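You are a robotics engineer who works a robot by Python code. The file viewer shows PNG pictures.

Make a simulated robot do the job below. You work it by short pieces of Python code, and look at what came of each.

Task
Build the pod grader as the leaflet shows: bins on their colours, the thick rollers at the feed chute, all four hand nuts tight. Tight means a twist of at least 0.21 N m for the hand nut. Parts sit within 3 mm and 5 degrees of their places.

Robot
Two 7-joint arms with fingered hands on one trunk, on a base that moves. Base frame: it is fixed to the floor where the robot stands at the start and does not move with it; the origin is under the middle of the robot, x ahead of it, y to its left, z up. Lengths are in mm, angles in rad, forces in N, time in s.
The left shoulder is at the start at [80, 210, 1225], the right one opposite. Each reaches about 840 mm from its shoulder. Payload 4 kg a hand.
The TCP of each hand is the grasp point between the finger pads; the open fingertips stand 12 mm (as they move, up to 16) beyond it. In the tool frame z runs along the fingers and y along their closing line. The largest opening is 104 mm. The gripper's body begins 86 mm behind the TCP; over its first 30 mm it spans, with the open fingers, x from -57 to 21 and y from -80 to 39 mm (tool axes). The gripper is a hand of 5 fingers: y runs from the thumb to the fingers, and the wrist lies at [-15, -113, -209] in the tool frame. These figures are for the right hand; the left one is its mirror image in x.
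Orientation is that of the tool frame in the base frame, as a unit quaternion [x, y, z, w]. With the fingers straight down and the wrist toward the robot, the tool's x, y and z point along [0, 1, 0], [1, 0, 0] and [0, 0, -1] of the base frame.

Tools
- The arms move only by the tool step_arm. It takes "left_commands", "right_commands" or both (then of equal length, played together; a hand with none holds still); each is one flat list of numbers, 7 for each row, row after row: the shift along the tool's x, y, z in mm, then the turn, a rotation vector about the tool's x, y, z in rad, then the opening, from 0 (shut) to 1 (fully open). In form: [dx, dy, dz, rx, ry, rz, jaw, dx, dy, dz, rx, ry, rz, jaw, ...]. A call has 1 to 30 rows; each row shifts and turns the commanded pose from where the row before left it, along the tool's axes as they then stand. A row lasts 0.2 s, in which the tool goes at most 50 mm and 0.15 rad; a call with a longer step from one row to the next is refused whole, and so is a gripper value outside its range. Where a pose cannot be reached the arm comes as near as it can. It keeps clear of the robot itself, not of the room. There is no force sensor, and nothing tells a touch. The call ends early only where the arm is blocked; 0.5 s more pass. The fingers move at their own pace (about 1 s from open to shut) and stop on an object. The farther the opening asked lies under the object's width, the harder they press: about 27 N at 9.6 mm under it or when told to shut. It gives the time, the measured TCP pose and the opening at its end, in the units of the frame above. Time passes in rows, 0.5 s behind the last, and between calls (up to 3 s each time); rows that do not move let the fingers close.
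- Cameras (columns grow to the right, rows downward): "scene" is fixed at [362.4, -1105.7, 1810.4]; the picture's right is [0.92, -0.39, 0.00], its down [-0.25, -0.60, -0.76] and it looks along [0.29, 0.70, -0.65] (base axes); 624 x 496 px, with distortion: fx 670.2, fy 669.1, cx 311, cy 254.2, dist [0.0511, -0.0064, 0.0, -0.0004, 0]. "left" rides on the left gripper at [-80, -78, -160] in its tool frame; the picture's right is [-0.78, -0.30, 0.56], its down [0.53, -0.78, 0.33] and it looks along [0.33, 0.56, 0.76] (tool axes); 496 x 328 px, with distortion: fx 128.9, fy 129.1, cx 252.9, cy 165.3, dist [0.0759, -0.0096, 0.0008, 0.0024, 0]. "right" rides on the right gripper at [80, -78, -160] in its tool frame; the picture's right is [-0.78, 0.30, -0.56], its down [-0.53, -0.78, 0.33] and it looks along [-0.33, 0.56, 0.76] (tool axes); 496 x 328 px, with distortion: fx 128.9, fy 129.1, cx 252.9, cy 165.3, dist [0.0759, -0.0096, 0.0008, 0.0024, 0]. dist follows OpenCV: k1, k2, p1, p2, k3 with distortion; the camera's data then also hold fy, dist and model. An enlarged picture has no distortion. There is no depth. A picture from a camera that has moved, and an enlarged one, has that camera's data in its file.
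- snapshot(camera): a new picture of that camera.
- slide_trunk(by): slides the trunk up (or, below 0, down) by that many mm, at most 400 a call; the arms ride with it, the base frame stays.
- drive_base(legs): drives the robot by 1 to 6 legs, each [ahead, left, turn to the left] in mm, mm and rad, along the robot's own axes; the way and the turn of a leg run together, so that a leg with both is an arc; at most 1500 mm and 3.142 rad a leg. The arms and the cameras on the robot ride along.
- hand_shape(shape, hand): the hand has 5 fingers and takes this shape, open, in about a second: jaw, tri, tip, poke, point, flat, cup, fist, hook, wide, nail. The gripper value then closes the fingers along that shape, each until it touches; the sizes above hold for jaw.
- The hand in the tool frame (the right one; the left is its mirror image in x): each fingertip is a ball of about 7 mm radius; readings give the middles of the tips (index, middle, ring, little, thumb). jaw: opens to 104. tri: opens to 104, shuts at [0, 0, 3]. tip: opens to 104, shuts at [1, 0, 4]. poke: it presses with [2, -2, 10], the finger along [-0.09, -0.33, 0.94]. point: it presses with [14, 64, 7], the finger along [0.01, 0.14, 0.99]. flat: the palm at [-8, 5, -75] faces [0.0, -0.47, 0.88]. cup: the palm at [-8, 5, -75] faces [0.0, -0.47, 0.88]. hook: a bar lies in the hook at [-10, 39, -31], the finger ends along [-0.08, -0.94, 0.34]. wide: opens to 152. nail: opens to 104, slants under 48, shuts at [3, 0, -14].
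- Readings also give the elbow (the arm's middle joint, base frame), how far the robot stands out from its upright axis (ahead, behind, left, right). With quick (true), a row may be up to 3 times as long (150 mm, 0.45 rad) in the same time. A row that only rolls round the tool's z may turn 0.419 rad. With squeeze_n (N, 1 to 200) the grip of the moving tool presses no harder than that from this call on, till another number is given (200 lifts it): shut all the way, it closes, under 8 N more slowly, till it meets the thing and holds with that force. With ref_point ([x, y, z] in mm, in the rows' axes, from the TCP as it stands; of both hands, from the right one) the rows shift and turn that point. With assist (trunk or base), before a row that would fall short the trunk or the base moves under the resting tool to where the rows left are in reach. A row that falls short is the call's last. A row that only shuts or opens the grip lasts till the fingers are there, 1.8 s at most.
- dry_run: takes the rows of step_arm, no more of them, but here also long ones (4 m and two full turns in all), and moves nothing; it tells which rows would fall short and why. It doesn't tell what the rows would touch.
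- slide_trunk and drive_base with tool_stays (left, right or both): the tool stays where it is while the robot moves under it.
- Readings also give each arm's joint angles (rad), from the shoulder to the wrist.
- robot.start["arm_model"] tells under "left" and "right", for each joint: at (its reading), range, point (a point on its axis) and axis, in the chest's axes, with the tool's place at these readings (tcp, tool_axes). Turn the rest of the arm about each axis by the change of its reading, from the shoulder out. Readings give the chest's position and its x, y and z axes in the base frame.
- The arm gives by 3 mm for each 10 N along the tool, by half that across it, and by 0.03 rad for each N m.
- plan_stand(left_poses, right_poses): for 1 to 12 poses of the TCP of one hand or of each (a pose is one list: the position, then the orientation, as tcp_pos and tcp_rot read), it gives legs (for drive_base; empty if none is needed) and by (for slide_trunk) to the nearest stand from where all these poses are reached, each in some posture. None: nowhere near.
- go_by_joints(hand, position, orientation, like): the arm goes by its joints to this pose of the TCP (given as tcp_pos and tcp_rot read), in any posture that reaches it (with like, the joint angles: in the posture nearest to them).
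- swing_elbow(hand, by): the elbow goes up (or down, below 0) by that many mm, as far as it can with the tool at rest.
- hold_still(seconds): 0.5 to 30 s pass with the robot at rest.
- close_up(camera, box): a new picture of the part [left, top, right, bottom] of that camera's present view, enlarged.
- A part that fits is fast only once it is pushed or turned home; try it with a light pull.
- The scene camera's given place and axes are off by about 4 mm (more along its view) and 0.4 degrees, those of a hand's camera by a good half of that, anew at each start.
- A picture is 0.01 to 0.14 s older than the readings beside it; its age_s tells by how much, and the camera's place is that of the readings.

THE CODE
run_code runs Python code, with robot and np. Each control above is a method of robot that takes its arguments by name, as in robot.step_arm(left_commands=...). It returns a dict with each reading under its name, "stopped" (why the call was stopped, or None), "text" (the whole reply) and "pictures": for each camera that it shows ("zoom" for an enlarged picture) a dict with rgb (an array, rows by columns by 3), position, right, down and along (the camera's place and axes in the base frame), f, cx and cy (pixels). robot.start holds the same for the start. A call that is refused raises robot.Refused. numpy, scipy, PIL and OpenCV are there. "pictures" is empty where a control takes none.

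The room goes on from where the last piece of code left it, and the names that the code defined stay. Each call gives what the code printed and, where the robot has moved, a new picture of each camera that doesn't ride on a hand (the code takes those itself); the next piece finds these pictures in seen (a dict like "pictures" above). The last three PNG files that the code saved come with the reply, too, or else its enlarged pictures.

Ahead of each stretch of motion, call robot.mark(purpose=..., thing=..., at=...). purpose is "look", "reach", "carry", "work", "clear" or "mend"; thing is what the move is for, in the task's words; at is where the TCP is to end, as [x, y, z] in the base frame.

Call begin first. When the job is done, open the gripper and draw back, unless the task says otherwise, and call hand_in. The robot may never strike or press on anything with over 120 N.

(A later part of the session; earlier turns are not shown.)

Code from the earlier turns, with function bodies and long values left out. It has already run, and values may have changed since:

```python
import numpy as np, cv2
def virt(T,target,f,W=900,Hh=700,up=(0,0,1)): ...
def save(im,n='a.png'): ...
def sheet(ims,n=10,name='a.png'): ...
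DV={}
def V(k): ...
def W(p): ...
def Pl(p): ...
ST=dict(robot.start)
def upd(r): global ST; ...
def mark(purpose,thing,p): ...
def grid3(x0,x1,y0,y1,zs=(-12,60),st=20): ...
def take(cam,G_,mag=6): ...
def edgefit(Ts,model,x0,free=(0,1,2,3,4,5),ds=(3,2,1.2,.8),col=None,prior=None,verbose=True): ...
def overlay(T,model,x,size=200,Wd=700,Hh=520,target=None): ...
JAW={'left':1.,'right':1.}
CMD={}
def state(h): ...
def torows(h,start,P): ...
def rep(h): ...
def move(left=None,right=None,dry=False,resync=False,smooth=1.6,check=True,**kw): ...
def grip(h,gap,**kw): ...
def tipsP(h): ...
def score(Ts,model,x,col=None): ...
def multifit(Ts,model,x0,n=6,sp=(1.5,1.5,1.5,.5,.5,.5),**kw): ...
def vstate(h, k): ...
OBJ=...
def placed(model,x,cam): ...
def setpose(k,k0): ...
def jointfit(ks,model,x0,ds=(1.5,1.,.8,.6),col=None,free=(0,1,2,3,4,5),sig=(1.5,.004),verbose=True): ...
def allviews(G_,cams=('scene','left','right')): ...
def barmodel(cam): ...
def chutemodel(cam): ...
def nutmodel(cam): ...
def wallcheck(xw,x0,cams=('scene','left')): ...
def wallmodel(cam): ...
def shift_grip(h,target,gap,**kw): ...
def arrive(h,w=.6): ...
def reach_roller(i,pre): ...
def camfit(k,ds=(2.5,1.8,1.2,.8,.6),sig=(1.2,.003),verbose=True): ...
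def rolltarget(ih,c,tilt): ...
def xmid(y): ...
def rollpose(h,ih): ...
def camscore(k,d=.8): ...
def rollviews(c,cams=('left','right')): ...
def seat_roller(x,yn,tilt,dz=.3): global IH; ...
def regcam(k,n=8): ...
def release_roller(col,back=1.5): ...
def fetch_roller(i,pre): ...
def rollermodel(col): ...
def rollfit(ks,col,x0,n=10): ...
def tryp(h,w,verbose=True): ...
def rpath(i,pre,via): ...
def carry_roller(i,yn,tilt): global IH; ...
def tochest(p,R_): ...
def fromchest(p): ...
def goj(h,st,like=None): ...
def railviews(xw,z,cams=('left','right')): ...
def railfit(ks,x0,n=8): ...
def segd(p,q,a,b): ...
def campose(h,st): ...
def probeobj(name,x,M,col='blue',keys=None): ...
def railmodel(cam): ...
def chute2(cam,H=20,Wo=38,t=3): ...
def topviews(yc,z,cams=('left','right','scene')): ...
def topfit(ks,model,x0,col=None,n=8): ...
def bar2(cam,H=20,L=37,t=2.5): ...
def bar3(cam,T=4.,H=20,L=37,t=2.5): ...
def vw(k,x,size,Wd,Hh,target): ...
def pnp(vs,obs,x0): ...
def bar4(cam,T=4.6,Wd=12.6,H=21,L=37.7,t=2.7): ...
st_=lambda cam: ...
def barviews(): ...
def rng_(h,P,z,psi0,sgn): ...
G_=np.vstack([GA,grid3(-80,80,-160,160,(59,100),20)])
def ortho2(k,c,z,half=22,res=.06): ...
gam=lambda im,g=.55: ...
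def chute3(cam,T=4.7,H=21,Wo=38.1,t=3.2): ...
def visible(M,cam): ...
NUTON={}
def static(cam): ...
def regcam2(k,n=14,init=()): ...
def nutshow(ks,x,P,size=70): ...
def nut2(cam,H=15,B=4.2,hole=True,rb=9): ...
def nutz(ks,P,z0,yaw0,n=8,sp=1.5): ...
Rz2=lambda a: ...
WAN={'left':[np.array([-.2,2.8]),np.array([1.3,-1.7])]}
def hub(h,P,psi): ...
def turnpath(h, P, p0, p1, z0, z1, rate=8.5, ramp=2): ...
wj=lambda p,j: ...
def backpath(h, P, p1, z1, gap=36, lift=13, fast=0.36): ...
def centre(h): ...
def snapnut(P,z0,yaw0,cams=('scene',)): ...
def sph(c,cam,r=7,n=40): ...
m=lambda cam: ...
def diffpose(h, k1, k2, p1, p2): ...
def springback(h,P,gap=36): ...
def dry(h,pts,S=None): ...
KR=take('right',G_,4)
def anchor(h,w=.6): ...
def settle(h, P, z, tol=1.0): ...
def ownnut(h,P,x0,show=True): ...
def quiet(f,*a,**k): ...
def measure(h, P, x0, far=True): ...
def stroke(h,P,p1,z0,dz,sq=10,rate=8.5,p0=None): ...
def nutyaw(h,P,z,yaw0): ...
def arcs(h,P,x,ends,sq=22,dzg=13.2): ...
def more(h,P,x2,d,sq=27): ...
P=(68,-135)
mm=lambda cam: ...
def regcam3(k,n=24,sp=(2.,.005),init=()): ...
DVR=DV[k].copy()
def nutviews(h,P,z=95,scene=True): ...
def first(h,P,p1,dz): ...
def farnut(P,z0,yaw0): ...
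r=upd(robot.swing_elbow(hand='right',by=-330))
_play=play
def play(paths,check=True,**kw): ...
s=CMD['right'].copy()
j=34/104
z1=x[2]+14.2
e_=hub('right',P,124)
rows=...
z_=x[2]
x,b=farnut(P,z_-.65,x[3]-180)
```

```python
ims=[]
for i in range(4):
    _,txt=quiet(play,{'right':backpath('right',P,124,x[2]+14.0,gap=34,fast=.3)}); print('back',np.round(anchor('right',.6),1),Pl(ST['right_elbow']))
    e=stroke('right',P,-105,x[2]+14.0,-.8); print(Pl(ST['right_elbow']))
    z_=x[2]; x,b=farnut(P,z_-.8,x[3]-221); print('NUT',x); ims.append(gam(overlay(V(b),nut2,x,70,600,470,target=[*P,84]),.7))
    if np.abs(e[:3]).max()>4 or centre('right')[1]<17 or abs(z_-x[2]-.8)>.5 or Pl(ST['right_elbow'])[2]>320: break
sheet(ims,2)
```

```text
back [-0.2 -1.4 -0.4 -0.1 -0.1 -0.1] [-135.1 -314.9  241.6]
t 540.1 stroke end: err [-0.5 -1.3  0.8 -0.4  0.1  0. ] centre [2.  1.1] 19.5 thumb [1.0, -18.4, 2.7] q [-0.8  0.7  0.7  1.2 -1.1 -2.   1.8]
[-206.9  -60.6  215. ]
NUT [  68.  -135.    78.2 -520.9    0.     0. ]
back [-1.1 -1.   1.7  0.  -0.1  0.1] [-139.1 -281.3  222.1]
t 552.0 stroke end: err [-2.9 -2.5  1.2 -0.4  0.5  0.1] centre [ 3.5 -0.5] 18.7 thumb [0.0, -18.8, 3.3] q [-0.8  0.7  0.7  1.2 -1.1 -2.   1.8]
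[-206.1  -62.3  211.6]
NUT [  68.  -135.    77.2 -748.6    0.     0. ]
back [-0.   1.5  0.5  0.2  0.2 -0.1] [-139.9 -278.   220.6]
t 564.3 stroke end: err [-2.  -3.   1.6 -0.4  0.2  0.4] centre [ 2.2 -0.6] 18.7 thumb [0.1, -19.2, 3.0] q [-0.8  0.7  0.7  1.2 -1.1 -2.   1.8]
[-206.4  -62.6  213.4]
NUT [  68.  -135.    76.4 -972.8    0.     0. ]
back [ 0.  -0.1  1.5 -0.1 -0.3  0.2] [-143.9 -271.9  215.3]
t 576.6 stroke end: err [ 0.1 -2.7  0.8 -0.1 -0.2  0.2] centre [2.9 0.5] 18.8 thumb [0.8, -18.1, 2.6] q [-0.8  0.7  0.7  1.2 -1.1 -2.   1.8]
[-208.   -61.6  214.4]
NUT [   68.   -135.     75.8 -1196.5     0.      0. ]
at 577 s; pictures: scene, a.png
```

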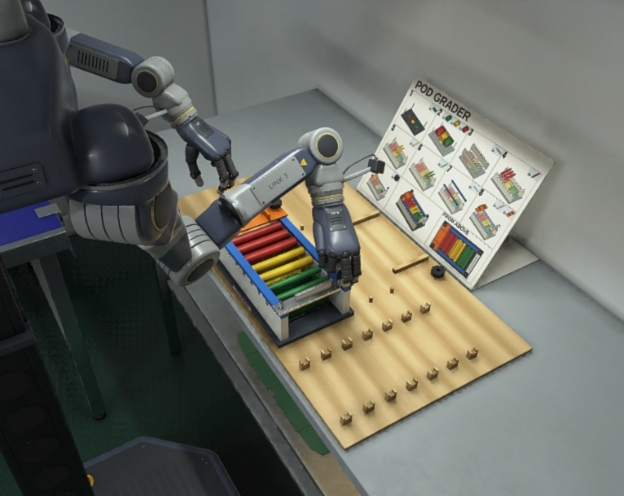

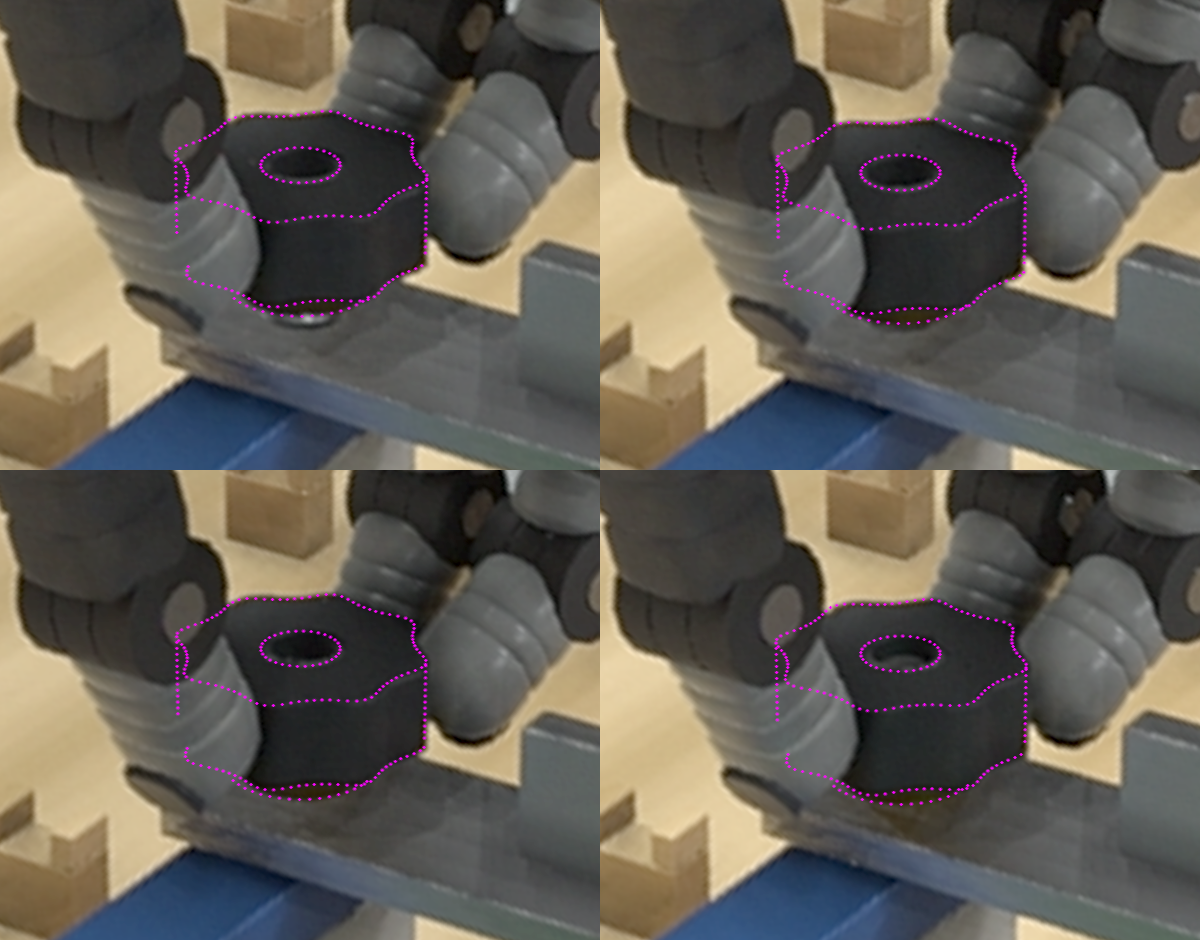

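```python
def nutyaw(h,P,z,yaw0):
    Gn=grid3(P[0]-25,P[0]+25,P[1]-25,P[1]+25,(z,z+15),10); k=take(h,Gn,6)
    if h=='right': DV[k]=DVR*.7
    best=None
    for a in(-15,0,15):
        for dx,dy in((0,0),(2,0),(-2,0),(0,2),(0,-2)):
            xo=edgefit([V(k)],nut2,np.array([P[0]+dx,P[1]+dy,z,yaw0+a,0,0.]),free=(0,1,3),ds=(3,2,1.2,.8),verbose=False); sc=score([V(k)],nut2,xo,None)
            if best is None or sc>best[0]: best=(sc,xo)
    xo=best[1]; xo[3]=yaw0+(xo[3]-yaw0+22.5)%45-22.5; return xo,k
def arcs2(h,P,x,ends,sqs,dzg=13.3):
    p0=CMD[h][3]; p0=round(p0); z0=x[2]+dzg; ims=[]; zc=z0; pc=p0; yaw=x[3]
    for i,(p1,sq) in enumerate(zip(ends,sqs)):
        dz=(p1-pc)/360*1.25
        if i==0: e=stroke(h,P,p1,z0,dz,sq,p0=p0)
        else:
            quiet(play,{h:wj(turnpath(h,P,pc,p1,zc,zc+dz,rate=7),0)},squeeze_n=sq); e=state(h)-CMD[h]; e[3]=(e[3]+180)%360-180
        zc+=dz; xo,k=nutyaw(h,P,x[2]+zc-z0,yaw+(p1-pc)+(8 if i==0 else 12)); l=(xo[3]-yaw)-(p1-pc); pc=p1; yaw=xo[3]; th=ST[h+'_fingertips'][4]
        print('psi',p1,'nut yaw %.1f lag in this arc %.1f'%(yaw,l),'err',np.round(e[:4],1),'centre',np.round(centre(h)[0],1),'thumb',th)
        ims.append(gam(overlay(V(k),nut2,xo,80,600,470),.7))
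        stop=(l>(10 if i else 16)) or np.abs(e[:2]).max()>4.5 or abs(th[0])>3.5
        if stop: break
    sheet(ims,3); return stop,np.r_[P,xo[2],xo[3],0,0]
quiet(play,{'right':backpath('right',P,124,x[2]+13.3,gap=34,fast=.3)}); print('back',np.round(anchor('right',.6),1))
stop,x2=arcs2('right',P,x,(-26,-53,-80,-106),(12,22,22,22)); print(stop,x2)
```

```text
back [-2.1 -1.5  1.5 -0.1 -0.1  0. ]
t 586.6 stroke end: err [ 0.4 -3.2 -0.2  0.1  0.4 -0. ] centre [ 4.3 -0.2] 19.5 thumb [1.3, -19.5, 1.9] q [ 0.2  0.2 -0.6  1.8 -0.4 -1.6  0.8]
psi -26 nut yaw -1342.3 lag in this arc 4.2 err [ 0.4 -3.2 -0.2  0.1] centre [ 4.3 -0.2] thumb [1.3, -19.5, 1.9]
psi -53 nut yaw -1367.7 lag in this arc 1.6 err [ 0.4 -2.4  0.8  0.1] centre [ 0.7 -0.6] thumb [-0.9, -18.8, 2.9]
psi -80 nut yaw -1391.2 lag in this arc 3.6 err [-0.  -2.8  2.1  0.2] centre [ 1.1 -0.4] thumb [-2.2, -18.5, 1.9]
psi -106 nut yaw -1411.6 lag in this arc 5.6 err [-0.8 -2.8  2.   0.2] centre [0.5 0.1] thumb [-3.3, -17.9, 2.7]
False [   68.   -135.     75.  -1411.6     0.      0. ]
at 591 s; pictures: scene, a.png
```

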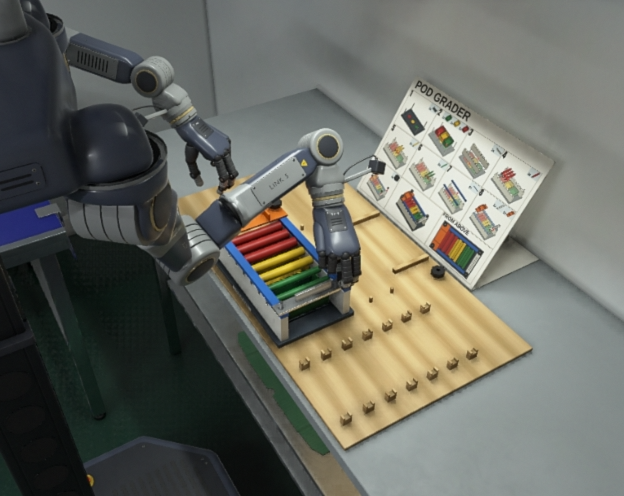

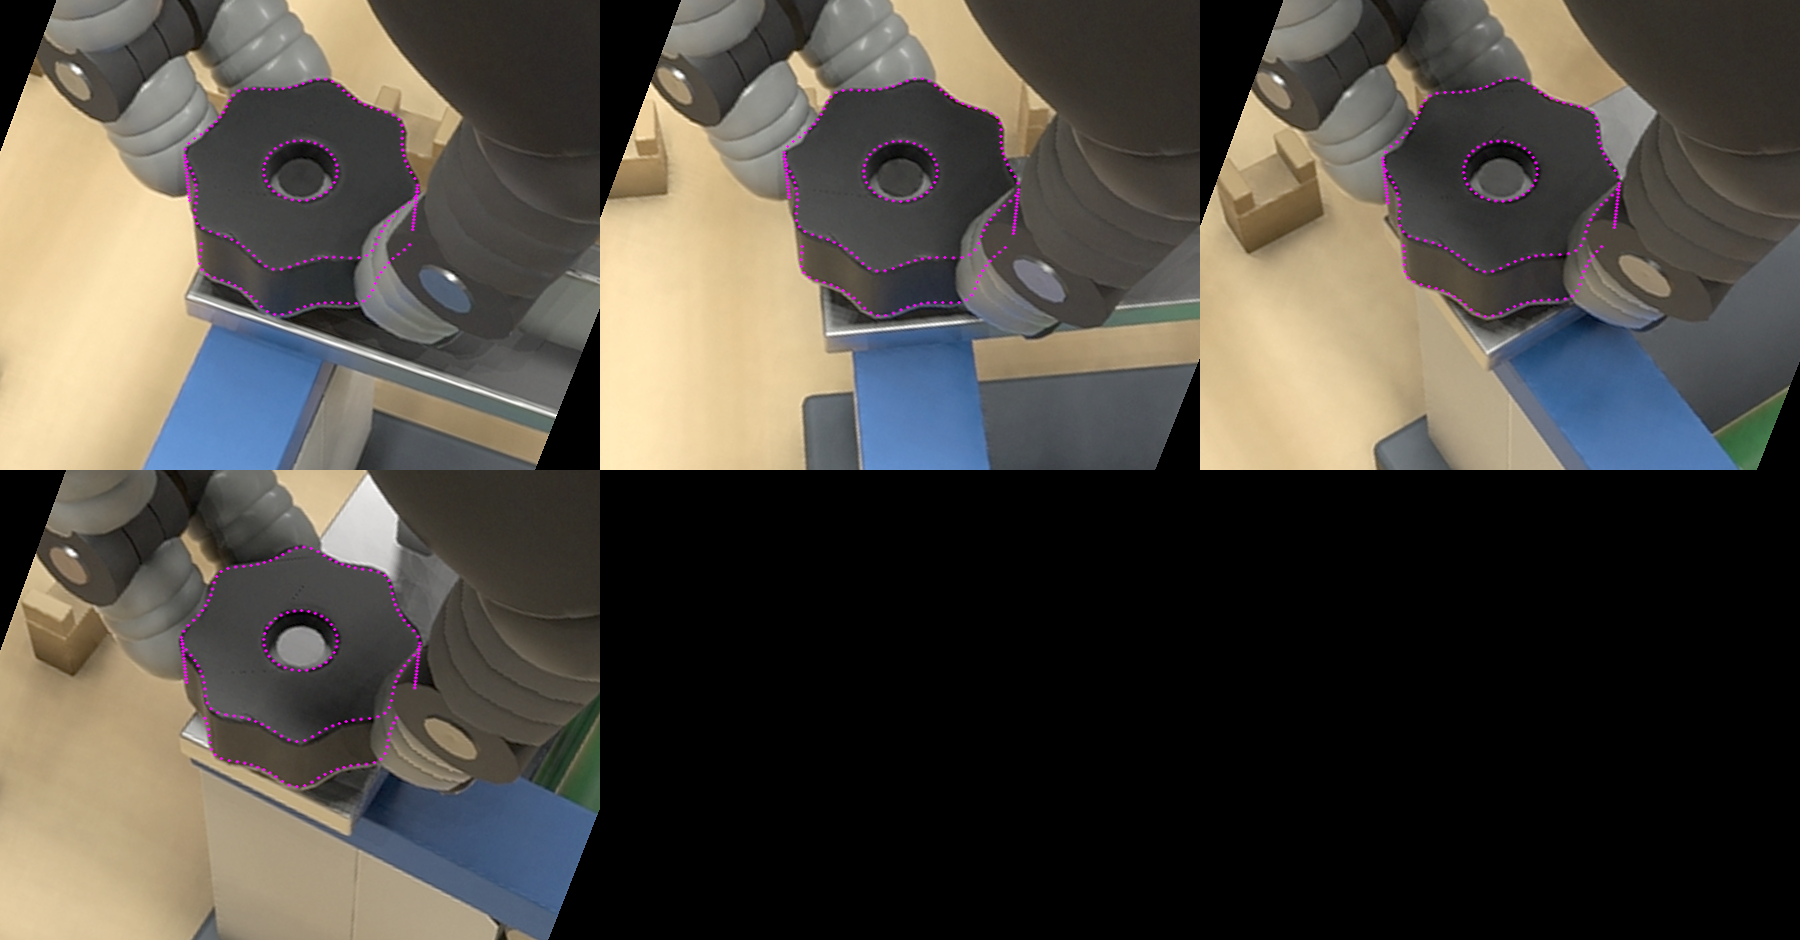

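```python
quiet(play,{'right':backpath('right',P,96,88.2,gap=34,fast=.3,lift=14)}); print('back',np.round(anchor('right',.6),1))
e=stroke('right',P,62,88.2,0,27,rate=5,p0=96)
xo,k=nutyaw('right',P,75.2,x2[3]-18); print('nut turned',x2[3]-xo[3]); x2=np.r_[P,75.2,xo[3],0,0]; save(gam(overlay(V(k),nut2,xo,80,800,600),.7))
```

```text
back [-0.3  0.2  1.7  0.4  0.1 -0. ]
t 598.9 stroke end: err [ 0.3 -0.   0.3  0.1  0.1  0.1] centre [ 0.2 -1.1] 18.3 thumb [-2.8, -19.2, 2.0] q [-0.2  0.4  0.4  1.6  0.5 -1.7 -1.1]
nut turned 15.34435266919786
at 599 s; pictures: scene, a.png
```

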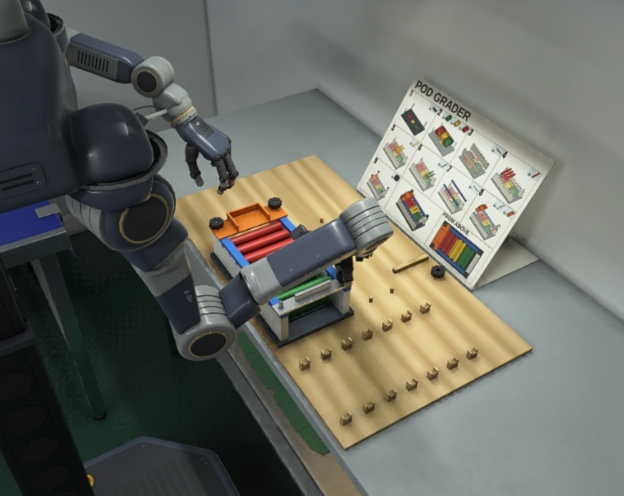

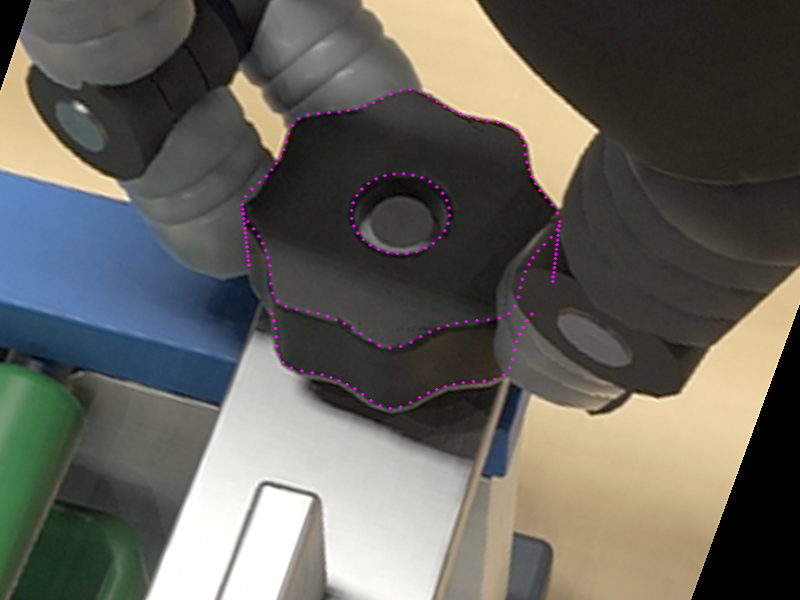

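```python
x2=more('right',P,x2,16)
def springback(h,P,gap=36):
    Gn=grid3(P[0]-30,P[0]+30,P[1]-30,P[1]+30,(70,80,100),10); GG=np.vstack([G_,Gn])
    k1=take(h,GG,6); regcam2(k1,n=10,init=[DVR,DV[KR]] if h=='right' else ()); s1=state(h)
    grip(h,gap); k2=take(h,GG,6); dp,dw=diffpose(h,k1,k2,s1[:3],None)
    F=-dp*np.array([1/.15,1/.15,1/.3]); tau=-dw[2]/.03; r=(s1[:2]-np.array(P))/1e3
    print('reading change',np.round(state(h)-s1,2).tolist()); print('force on hand N',F,'twist about TCP %.2f, about the post %.2f N m'%(tau,tau+r[0]*F[1]-r[1]*F[0])); return k1,k2
k1,k2=springback('right',P,32)
xl2=multifit([V(k2)],nut2,np.array([*P,75.2,x2[3],0,0]),ds=(2,1.5,1,.7),n=9,sp=(.8,.8,0,6,0,0),free=(0,1,3))
sheet([gam(overlay(V(k1),nut2,xl2,90,900,700),.7),gam(overlay(V(k2),nut2,xl2,90,900,700),.7)],2)
```

```text
hand turned 16 nut 16.3 err [ 2.1 -0.8  0.4  0.4] centre [ 0.8 -1. ] thumb [-2.8, -19.2, 2.0]
R402 scores [1075, 1073, 1072, 1048, 895, 615, 498] dv [2.5, -0.9, 2.6, 8.5, -6.4, -10.3]
right at [67.8, -134.35, 87.14, 45.85, 0.18, -0.18] gap 31.0 elbow [-264.2 -182.5  154.8] q [-0.271, 0.264, 0.408, 1.752, 0.407, -1.585, -0.853]
   err [-0.16, 1.62, -1.06, -0.15, 0.18, -0.18]
   tips [[8.9, 23.0, 3.9], [-9.4, 24.3, 4.5], [-24.5, -6.8, -56.7], [-36.8, -8.7, -62.8], [-0.1, -23.5, 2.4]]
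match 1281/1608 shift [-1.39, 1.02, -0.49] turn mrad [-1.67, 0.18, -23.3]
reading change [-2.27, 2.45, -1.5, -0.58, 0.11, 0.04]
force on hand N [ 9.3 -6.8  1.6] twist about TCP 0.78, about the post 0.78 N m
  155 [68.33, -135.11, 75.2, -1441.76, 0.0, 0.0]
  154 [68.34, -135.12, 75.2, -1441.74, 0.0, 0.0]
  154 [68.34, -135.12, 75.2, -1441.73, 0.0, 0.0]
at 602 s; pictures: scene, a.png
```

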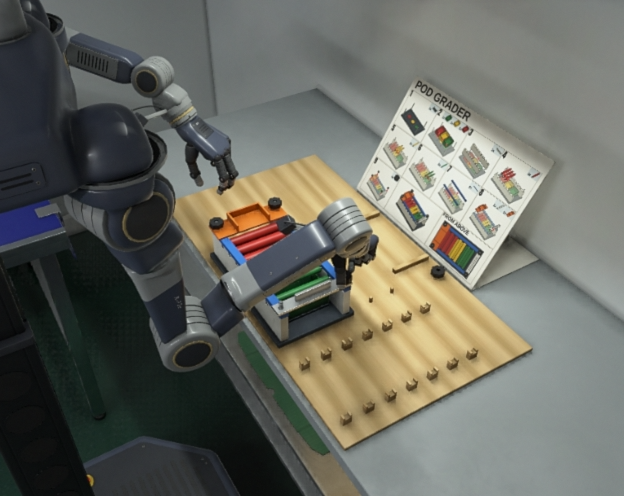

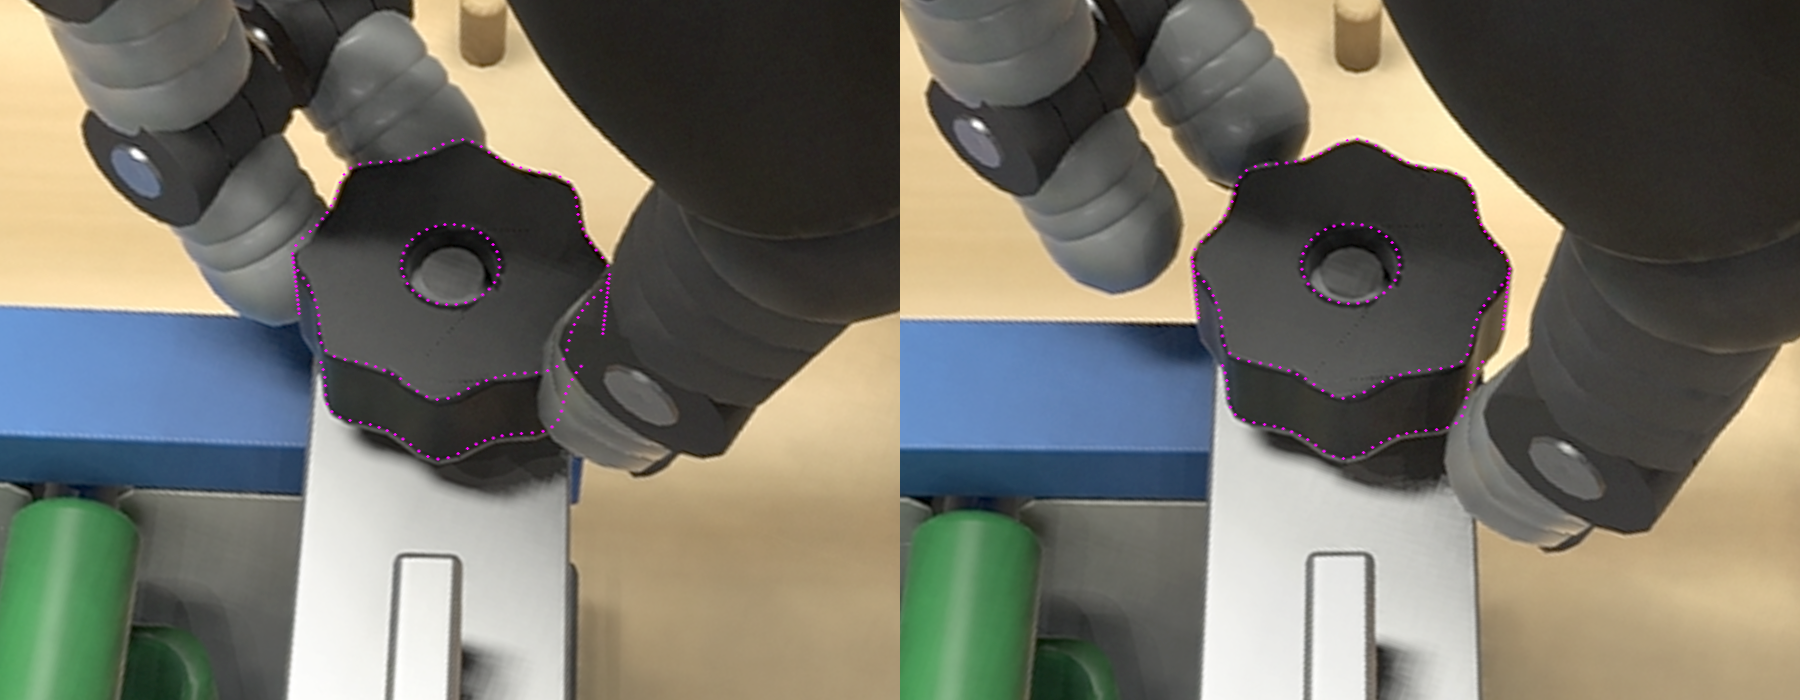

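```python
NUTON['pFR']=1; OBJ['nFR']=[nut2,np.array([68,-135,75.2,-1441.8,0,0.])]
mark('reach','hand nut',[298,-144,1])
anchor('right',.5); c=CMD['right'].copy(); x=OBJ['n4'][1]; want=x[:2]-Rz2(36.4)@[1.2,0]
t=want-[1.0,1.3]
move(right=[(c[0],c[1],112,c[3],0,0,34,15),(200,-143,105,38,0,0,40,40),(t[0]-4,t[1],50,36.4,0,0,40,30),(*t,22,36.4,0,0,40,20),(*t,2.8,36.4,0,0,40,10)],smooth=1.3)
kk=take('right',grid3(260,340,-190,-100,(-13,15),15),6); DV[kk]=DV[KR].copy()*.5
xo=multifit([V(kk)],nut2,x,ds=(3,2,1,.7),n=6,sp=(1,1,0,2,0,0),free=(0,1,3)); print('true tcp',vstate('right',kk)[:2]+x[:2]-xo[:2],'want',want)
tp=tipsP('right')[[0,1,4]]; print(tp); k7=take('scene',grid3(260,340,-190,-100,(-13,25),15),6)
sheet([gam(overlay(V(q),m,np.zeros(6),110,900,700,target=x[:3]+[0,0,12]),.7) for q in(kk,k7)],2)
```

```text
t 605.0 14 rows
right at [297.87, -145.68, 0.54, 36.67, 0.11, 0.04] gap 38.0 elbow [ -79.9 -194.3  271.5] q [-0.023, 0.988, 0.354, 0.344, 0.25, -0.881, -0.997]
   err [0.73, -0.66, -2.26, 0.27, 0.11, 0.04]
  146 [298.55, -143.7, -13.3, 12.96, 0.0, 0.0]
  145 [298.49, -143.72, -13.3, 12.64, 0.0, 0.0]
  145 [298.53, -143.71, -13.3, 12.88, 0.0, 0.0]
true tcp [ 299.9 -144.1] want [ 298.1 -143.7]
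[[ 314.6 -122.2   -4.2]
 [ 324.5 -137.3   -3.8]
 [ 276.8 -161.9   -3.1]]
at 605 s; pictures: scene, a.png
```

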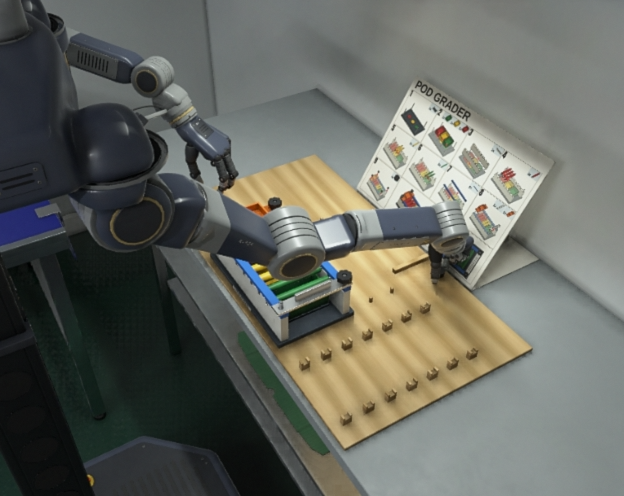

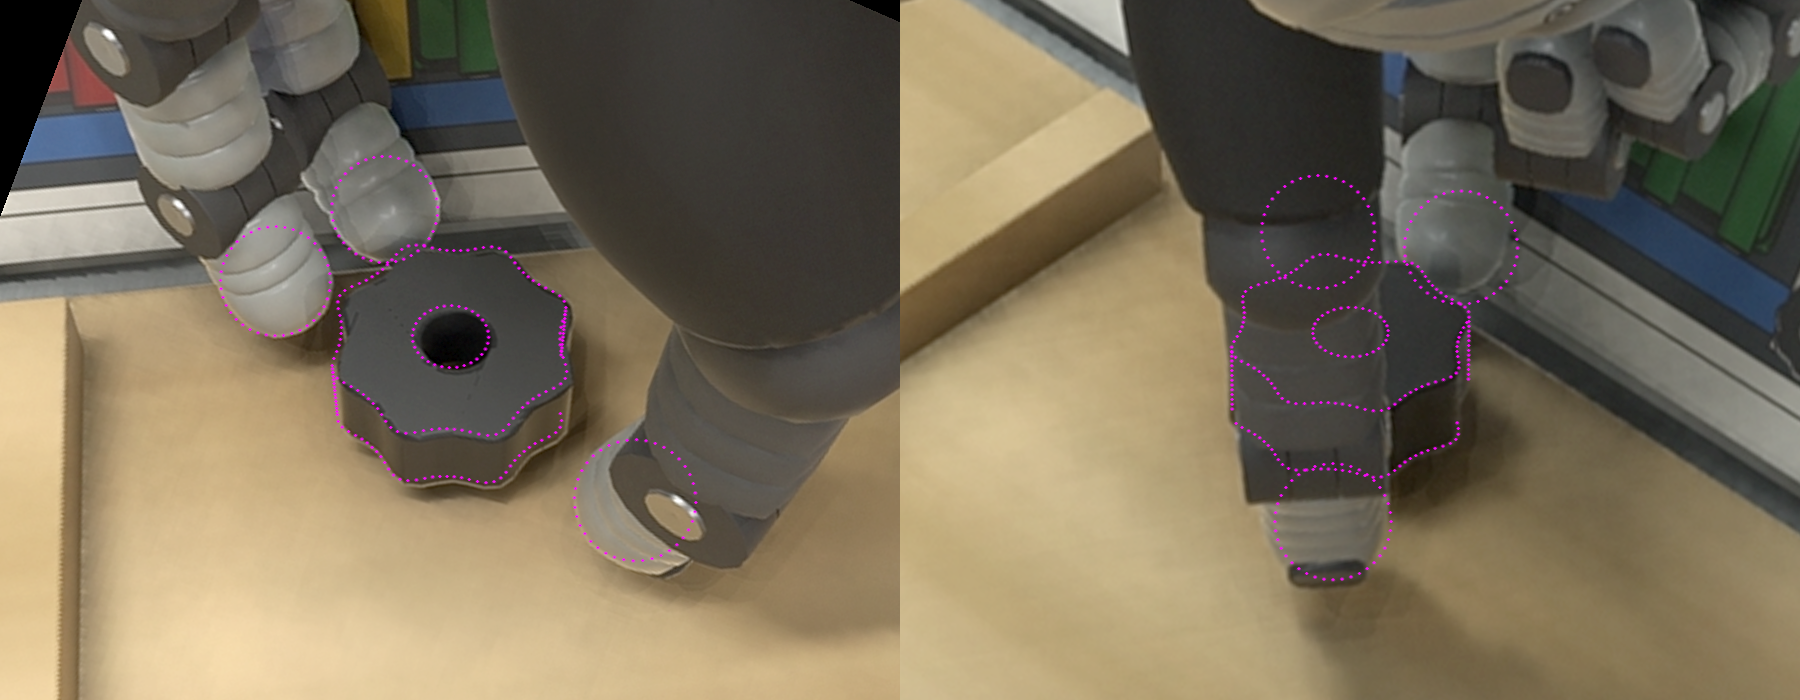

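```python
c=CMD['right'].copy()
shift_grip('right',[c[0]-.7,c[1],c[2]+.2,*c[3:]],0,squeeze_n=10); print(centre('right'))
xn=OBJ.pop('n4')[1]; P=(-68,-135)
WAN['right']=[np.array([.0,-.4]),np.array([1.5,2.0])]
for pe in(256,245):
    t=hub('right',P,pe)
    w=[(c[0]-5,c[1],40,36,0,0,None,20),(220,-160,115,55,0,0,None,35,.13),(40,-170,125,130,0,0,None,35,.14),(*t,122,pe-8,0,0,None,25,.14),(*t,106.5,pe,0,0,None,6,.1)]
    tryp('right',w)
```

```text
right at [297.08, -146.27, 3.04, 36.67, 0.11, 0.04] gap 22.5 elbow [ -80.  -193.1  269.7] q [-0.024, 0.981, 0.354, 0.356, 0.25, -0.887, -0.995]
   err [0.63, -1.26, 0.04, 0.27, 0.11, 0.04]
   tips [[9.1, 16.1, 4.2], [-8.9, 16.5, 4.5], [-24.4, -7.4, -58.3], [-36.1, -8.3, -64.1], [0.4, -20.9, 3.5]]
(array([-0.3, -1.2]), np.float64(19.696960889452864))
34 every row is in reach
32 every row is in reach
at 606 s; pictures: scene
```

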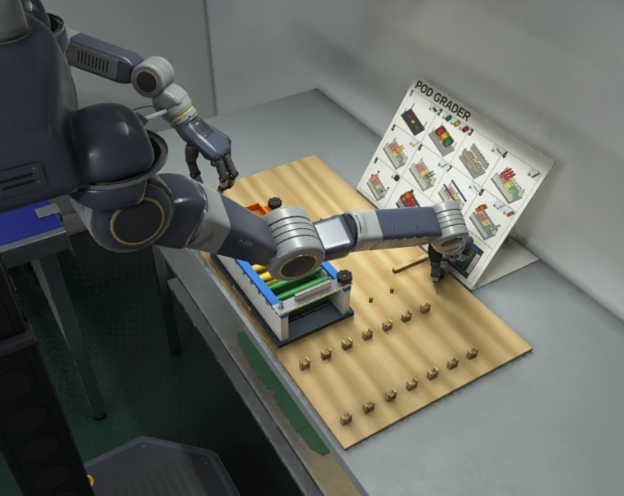

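```python
import inspect
mark('carry','hand nut',[-68,-135,106]); t=hub('right',P,256)
move(right=[(c[0]-5,c[1],40,36,0,0,None,20),(220,-160,115,55,0,0,None,35,.13),(40,-170,125,130,0,0,None,35,.14),(*t,122,248,0,0,None,25,.14),(*t,106.5,256,0,0,None,6,.1)],smooth=1.3)
print(ST['text'][:600]); print(state('right'),CMD['right'],centre('right'))
k,ks=nutviews('right',P,92,True)
sheet([gam(virt(V(q),np.array([*P,92.]),90,600,470)['rgb'] if False else overlay(V(q),nut2,np.array([*P,91.5,13.9+256-36.4,0,0]),90,600,470),.7) for q in ks],3)
```

```text
t 613.5 33 rows
right at [-69.86, -133.07, 106.94, -103.91, -0.1, -0.23] gap 19.7 elbow [ -31.1 -289.4  448.8] q [0.225, 1.545, -2.059, 1.782, 1.597, -1.723, -2.897]
   err [-0.28, -0.41, 0.44, -359.91, -0.1, -0.23]
time: 613.5
left_tcp_pos: [616.0, 30.0, 1009.4]
left_tcp_rot: [0.929, 0.37, -0.002, 0.0]
left_finger_gap: 38.2
left_shape: tri
left_fingertips: [[-8.8, 25.7, 2.9], [9.7, 26.5, 4.0], [24.9, -7.2, -56.3], [36.3, -8.1, -62.5], [0.2, -26.8, 2.7]]
left_joint angles: [1.436, 1.424, -1.967, 2.129, 1.412, -0.693, -0.3]
left_elbow: [317.1, 307.1, 1287.8]
right_tcp_pos: [640.5, -299.3, 980.4]
right_tcp_rot: [0.999, -0.049, -0.002, -0.001]
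right_finger_gap: 19.7
right_shape: tri
right_fingertips: [[9.1, 15.2, 4.2], [-8.9, 16.5, 4.5], [-24.7, -4.7, -65.3], [-37.3, -5.1, -70.2], [1.5, -19.9, 2.7]]
right_jo
[ -69.9 -133.1  106.9 -103.9   -0.1   -0.2] [ -69.6 -132.7  106.5  256.     0.     0. ] (array([-1.1, -1. ]), np.float64(19.118381654551218))
R406 scores [531, 530, 529, 528, 394, 347, 312, 301] dv [1.1, 1.7, 1.1, -3.7, 4.2, 1.2]
at 614 s; pictures: scene, a.png
```

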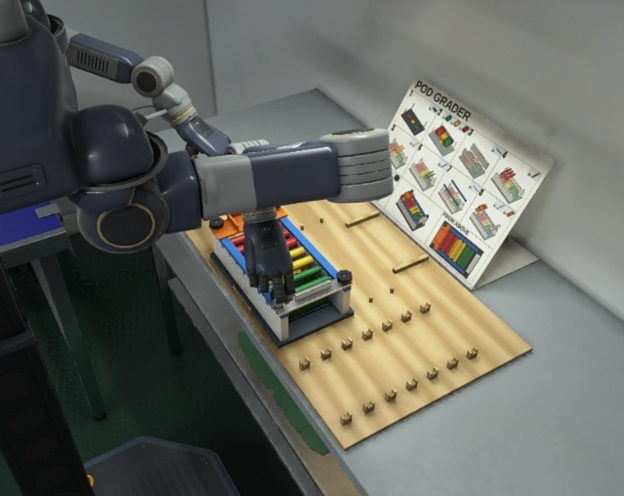

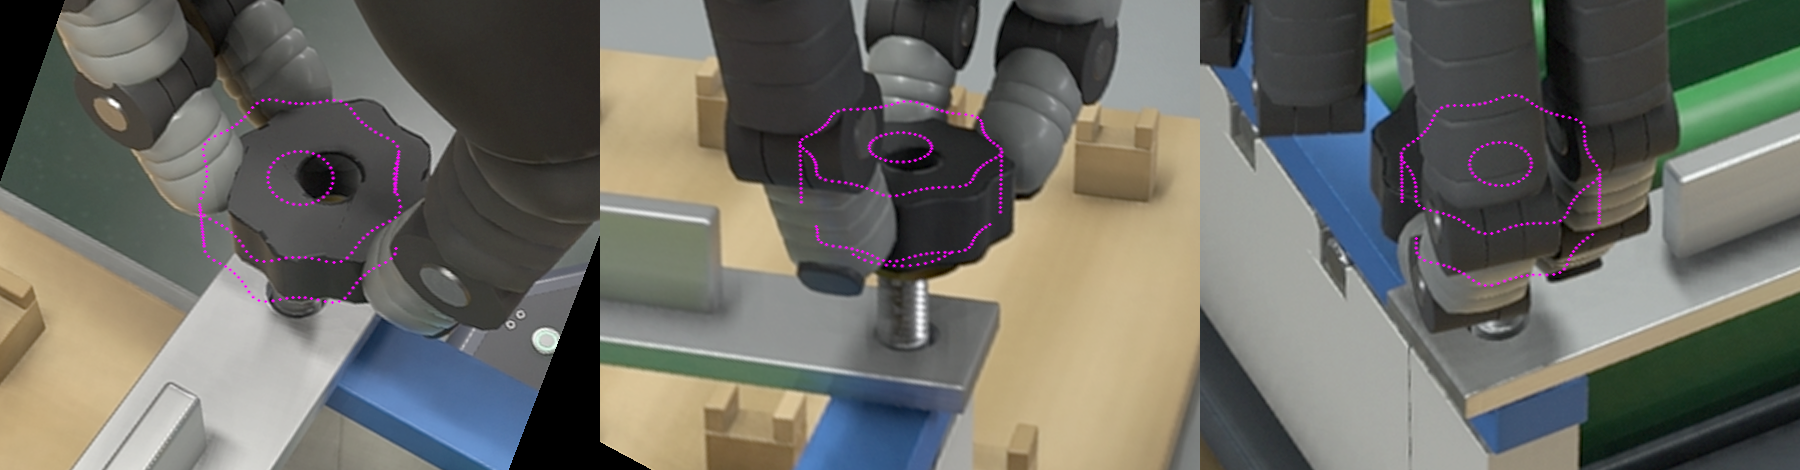

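```python
x0=np.array([-70,-132,91.5,13.9+256-36.4,0,0])
xa=multifit([V(ks[0])],nut2,x0,free=(0,1,3)); print(xa)
```

```text
  117 [-70.38, -131.25, 91.5, 230.69, 0.0, 0.0]
  116 [-70.37, -131.26, 91.5, 231.3, 0.0, 0.0]
  116 [-70.39, -131.24, 91.5, 230.9, 0.0, 0.0]
[ -70.4 -131.2   91.5  230.7    0.     0. ]
at 614 s; pictures: none, as the robot has not moved
```

```python
xb=multifit([V(q) for q in ks],nut2,xa,n=10,sp=(1,1,1,4,.5,.5),free=(0,1,2,3),ds=(2.5,1.5,.8)); 
xc=multifit([V(q) for q in ks[1:]],nut2,xa,n=10,sp=(1,1,1,4,.5,.5),free=(0,1,2,3),ds=(2.5,1.5,.8)); 
nutshow(ks,xb,P)
```

```text
245 [-70.44, -131.29, 91.51, 231.01, 0.0, 0.0]
  244 [-70.42, -131.29, 91.51, 230.76, 0.0, 0.0]
  244 [-70.46, -131.29, 91.51, 231.3, 0.0, 0.0]
  160 [-70.79, -129.89, 92.36, 231.4, 0.0, 0.0]
  159 [-70.84, -129.94, 92.37, 231.9, 0.0, 0.0]
  156 [-70.89, -130.13, 92.24, 231.62, 0.0, 0.0]
at 614 s; pictures: a.png
```

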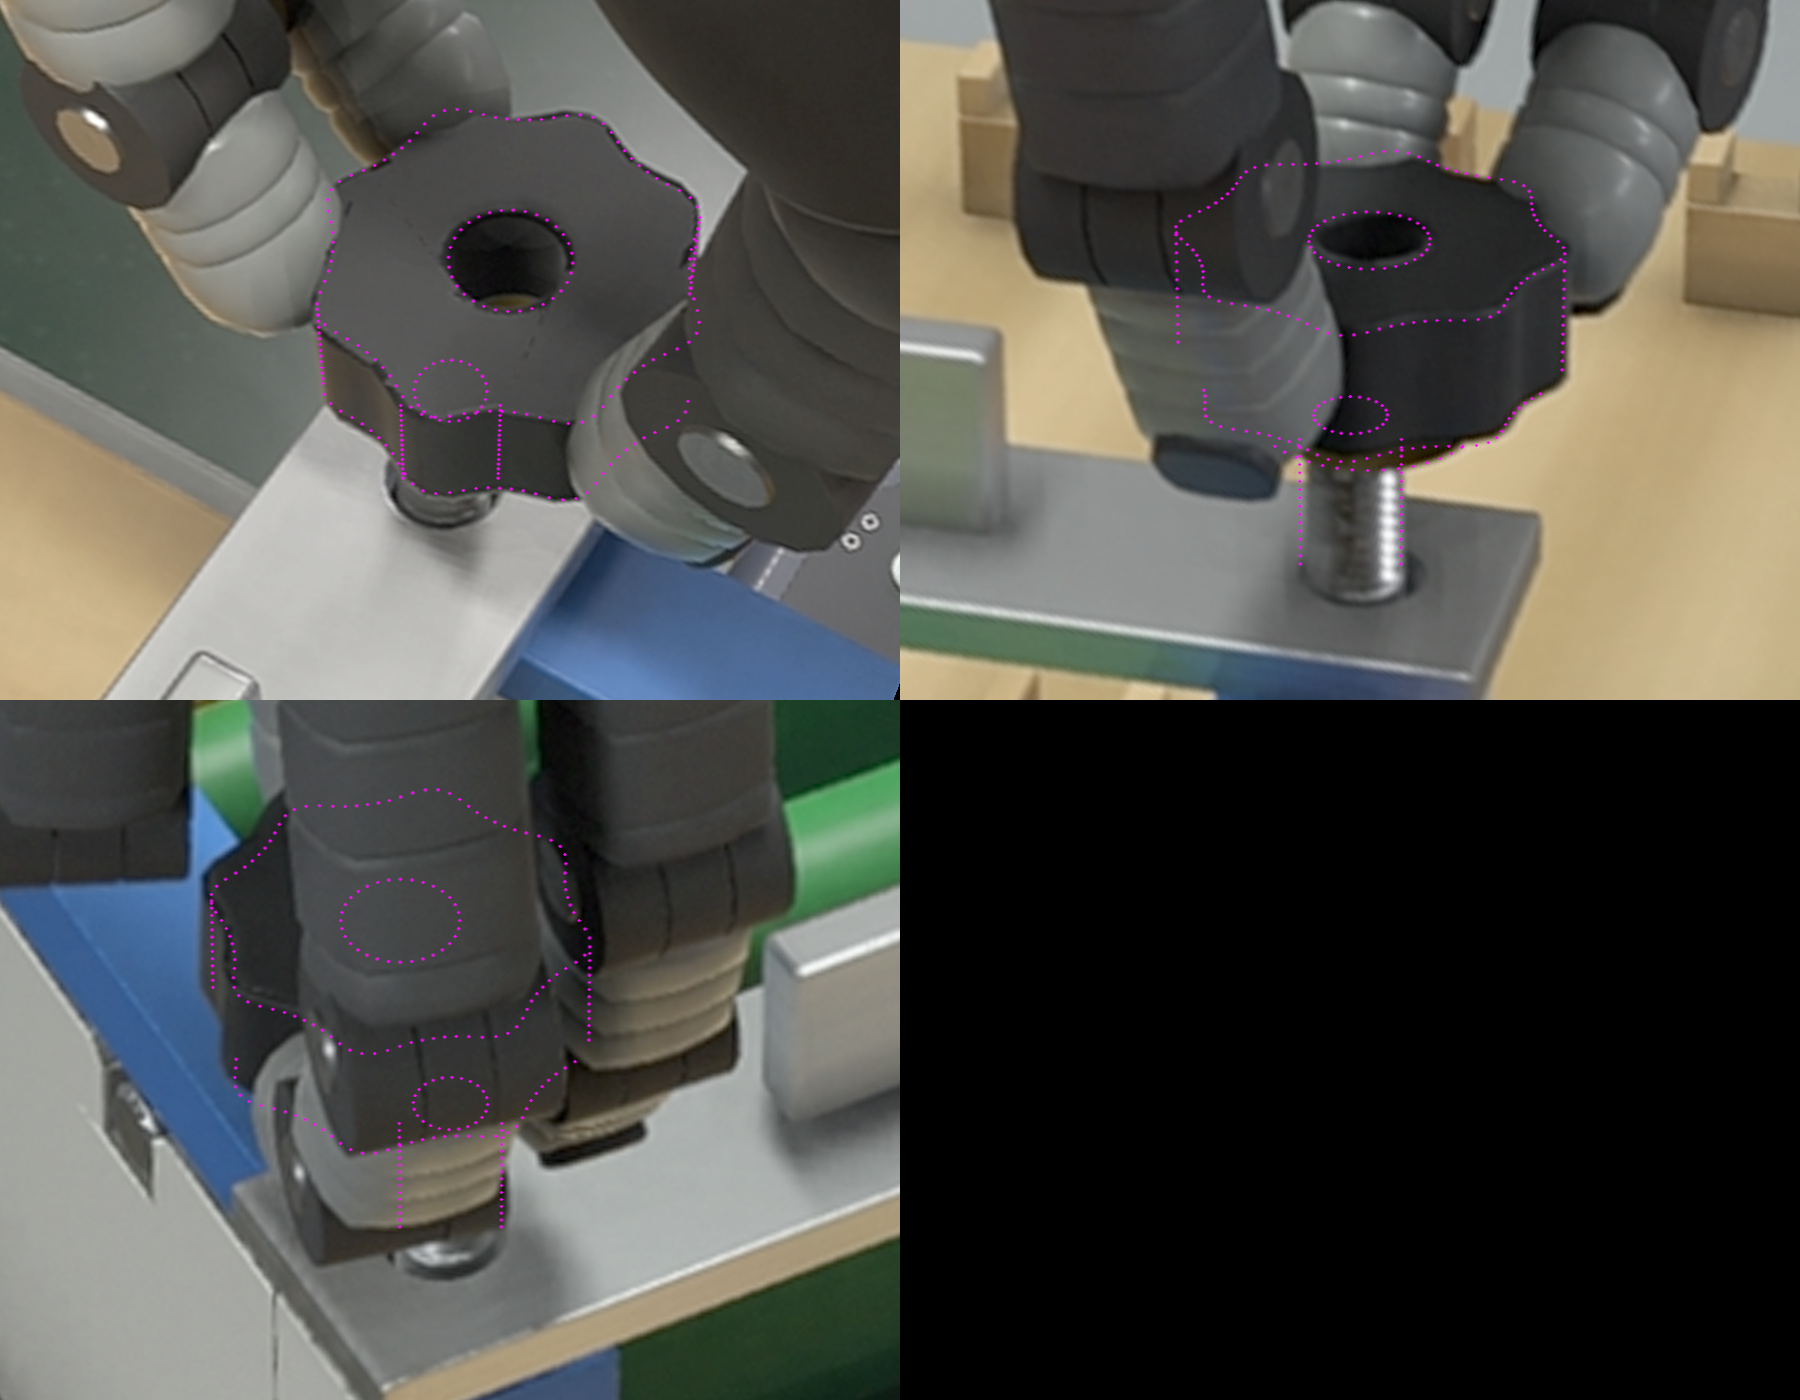

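```python
mark('carry','hand nut',[-68,-135,94])
c=CMD['right'].copy(); move(right=[(c[0]+2.3,c[1]-3.7,c[2]-1.2,256,0,0,None,3)])
k,ks=nutviews('right',P,91,True)
xb=multifit([V(q) for q in ks],nut2,np.array([*P,90.3,231,0,0]),n=8,sp=(1,1,1,4,.5,.5),free=(0,1,2,3),ds=(2.5,1.5,.8)); 
xa=multifit([V(ks[0])],nut2,xb,free=(0,1,3))
nutshow(ks,xb,P)
```

```text
t 615.2 4 rows
right at [-67.07, -136.11, 104.94, -104.03, -0.1, -0.23] gap 20.0 elbow [ -29.5 -292.6  447.8] q [0.239, 1.545, -2.065, 1.782, 1.588, -1.719, -2.906]
   err [0.21, 0.25, -0.36, -360.03, -0.1, -0.23]
R410 scores [510, 504, 503, 503, 437, 363, 309, 201] dv [0.1, 1.9, 0.8, -1.6, 2.3, -0.8]
  261 [-69.06, -134.81, 89.87, 231.8, 0.0, 0.0]
  260 [-69.0, -134.82, 89.85, 231.55, 0.0, 0.0]
  258 [-68.98, -134.8, 89.89, 231.67, 0.0, 0.0]
  120 [-68.89, -134.75, 89.87, 231.52, 0.0, 0.0]
  120 [-68.9, -134.75, 89.87, 231.49, 0.0, 0.0]
  120 [-68.87, -134.74, 89.87, 231.55, 0.0, 0.0]
at 615 s; pictures: scene, a.png
```

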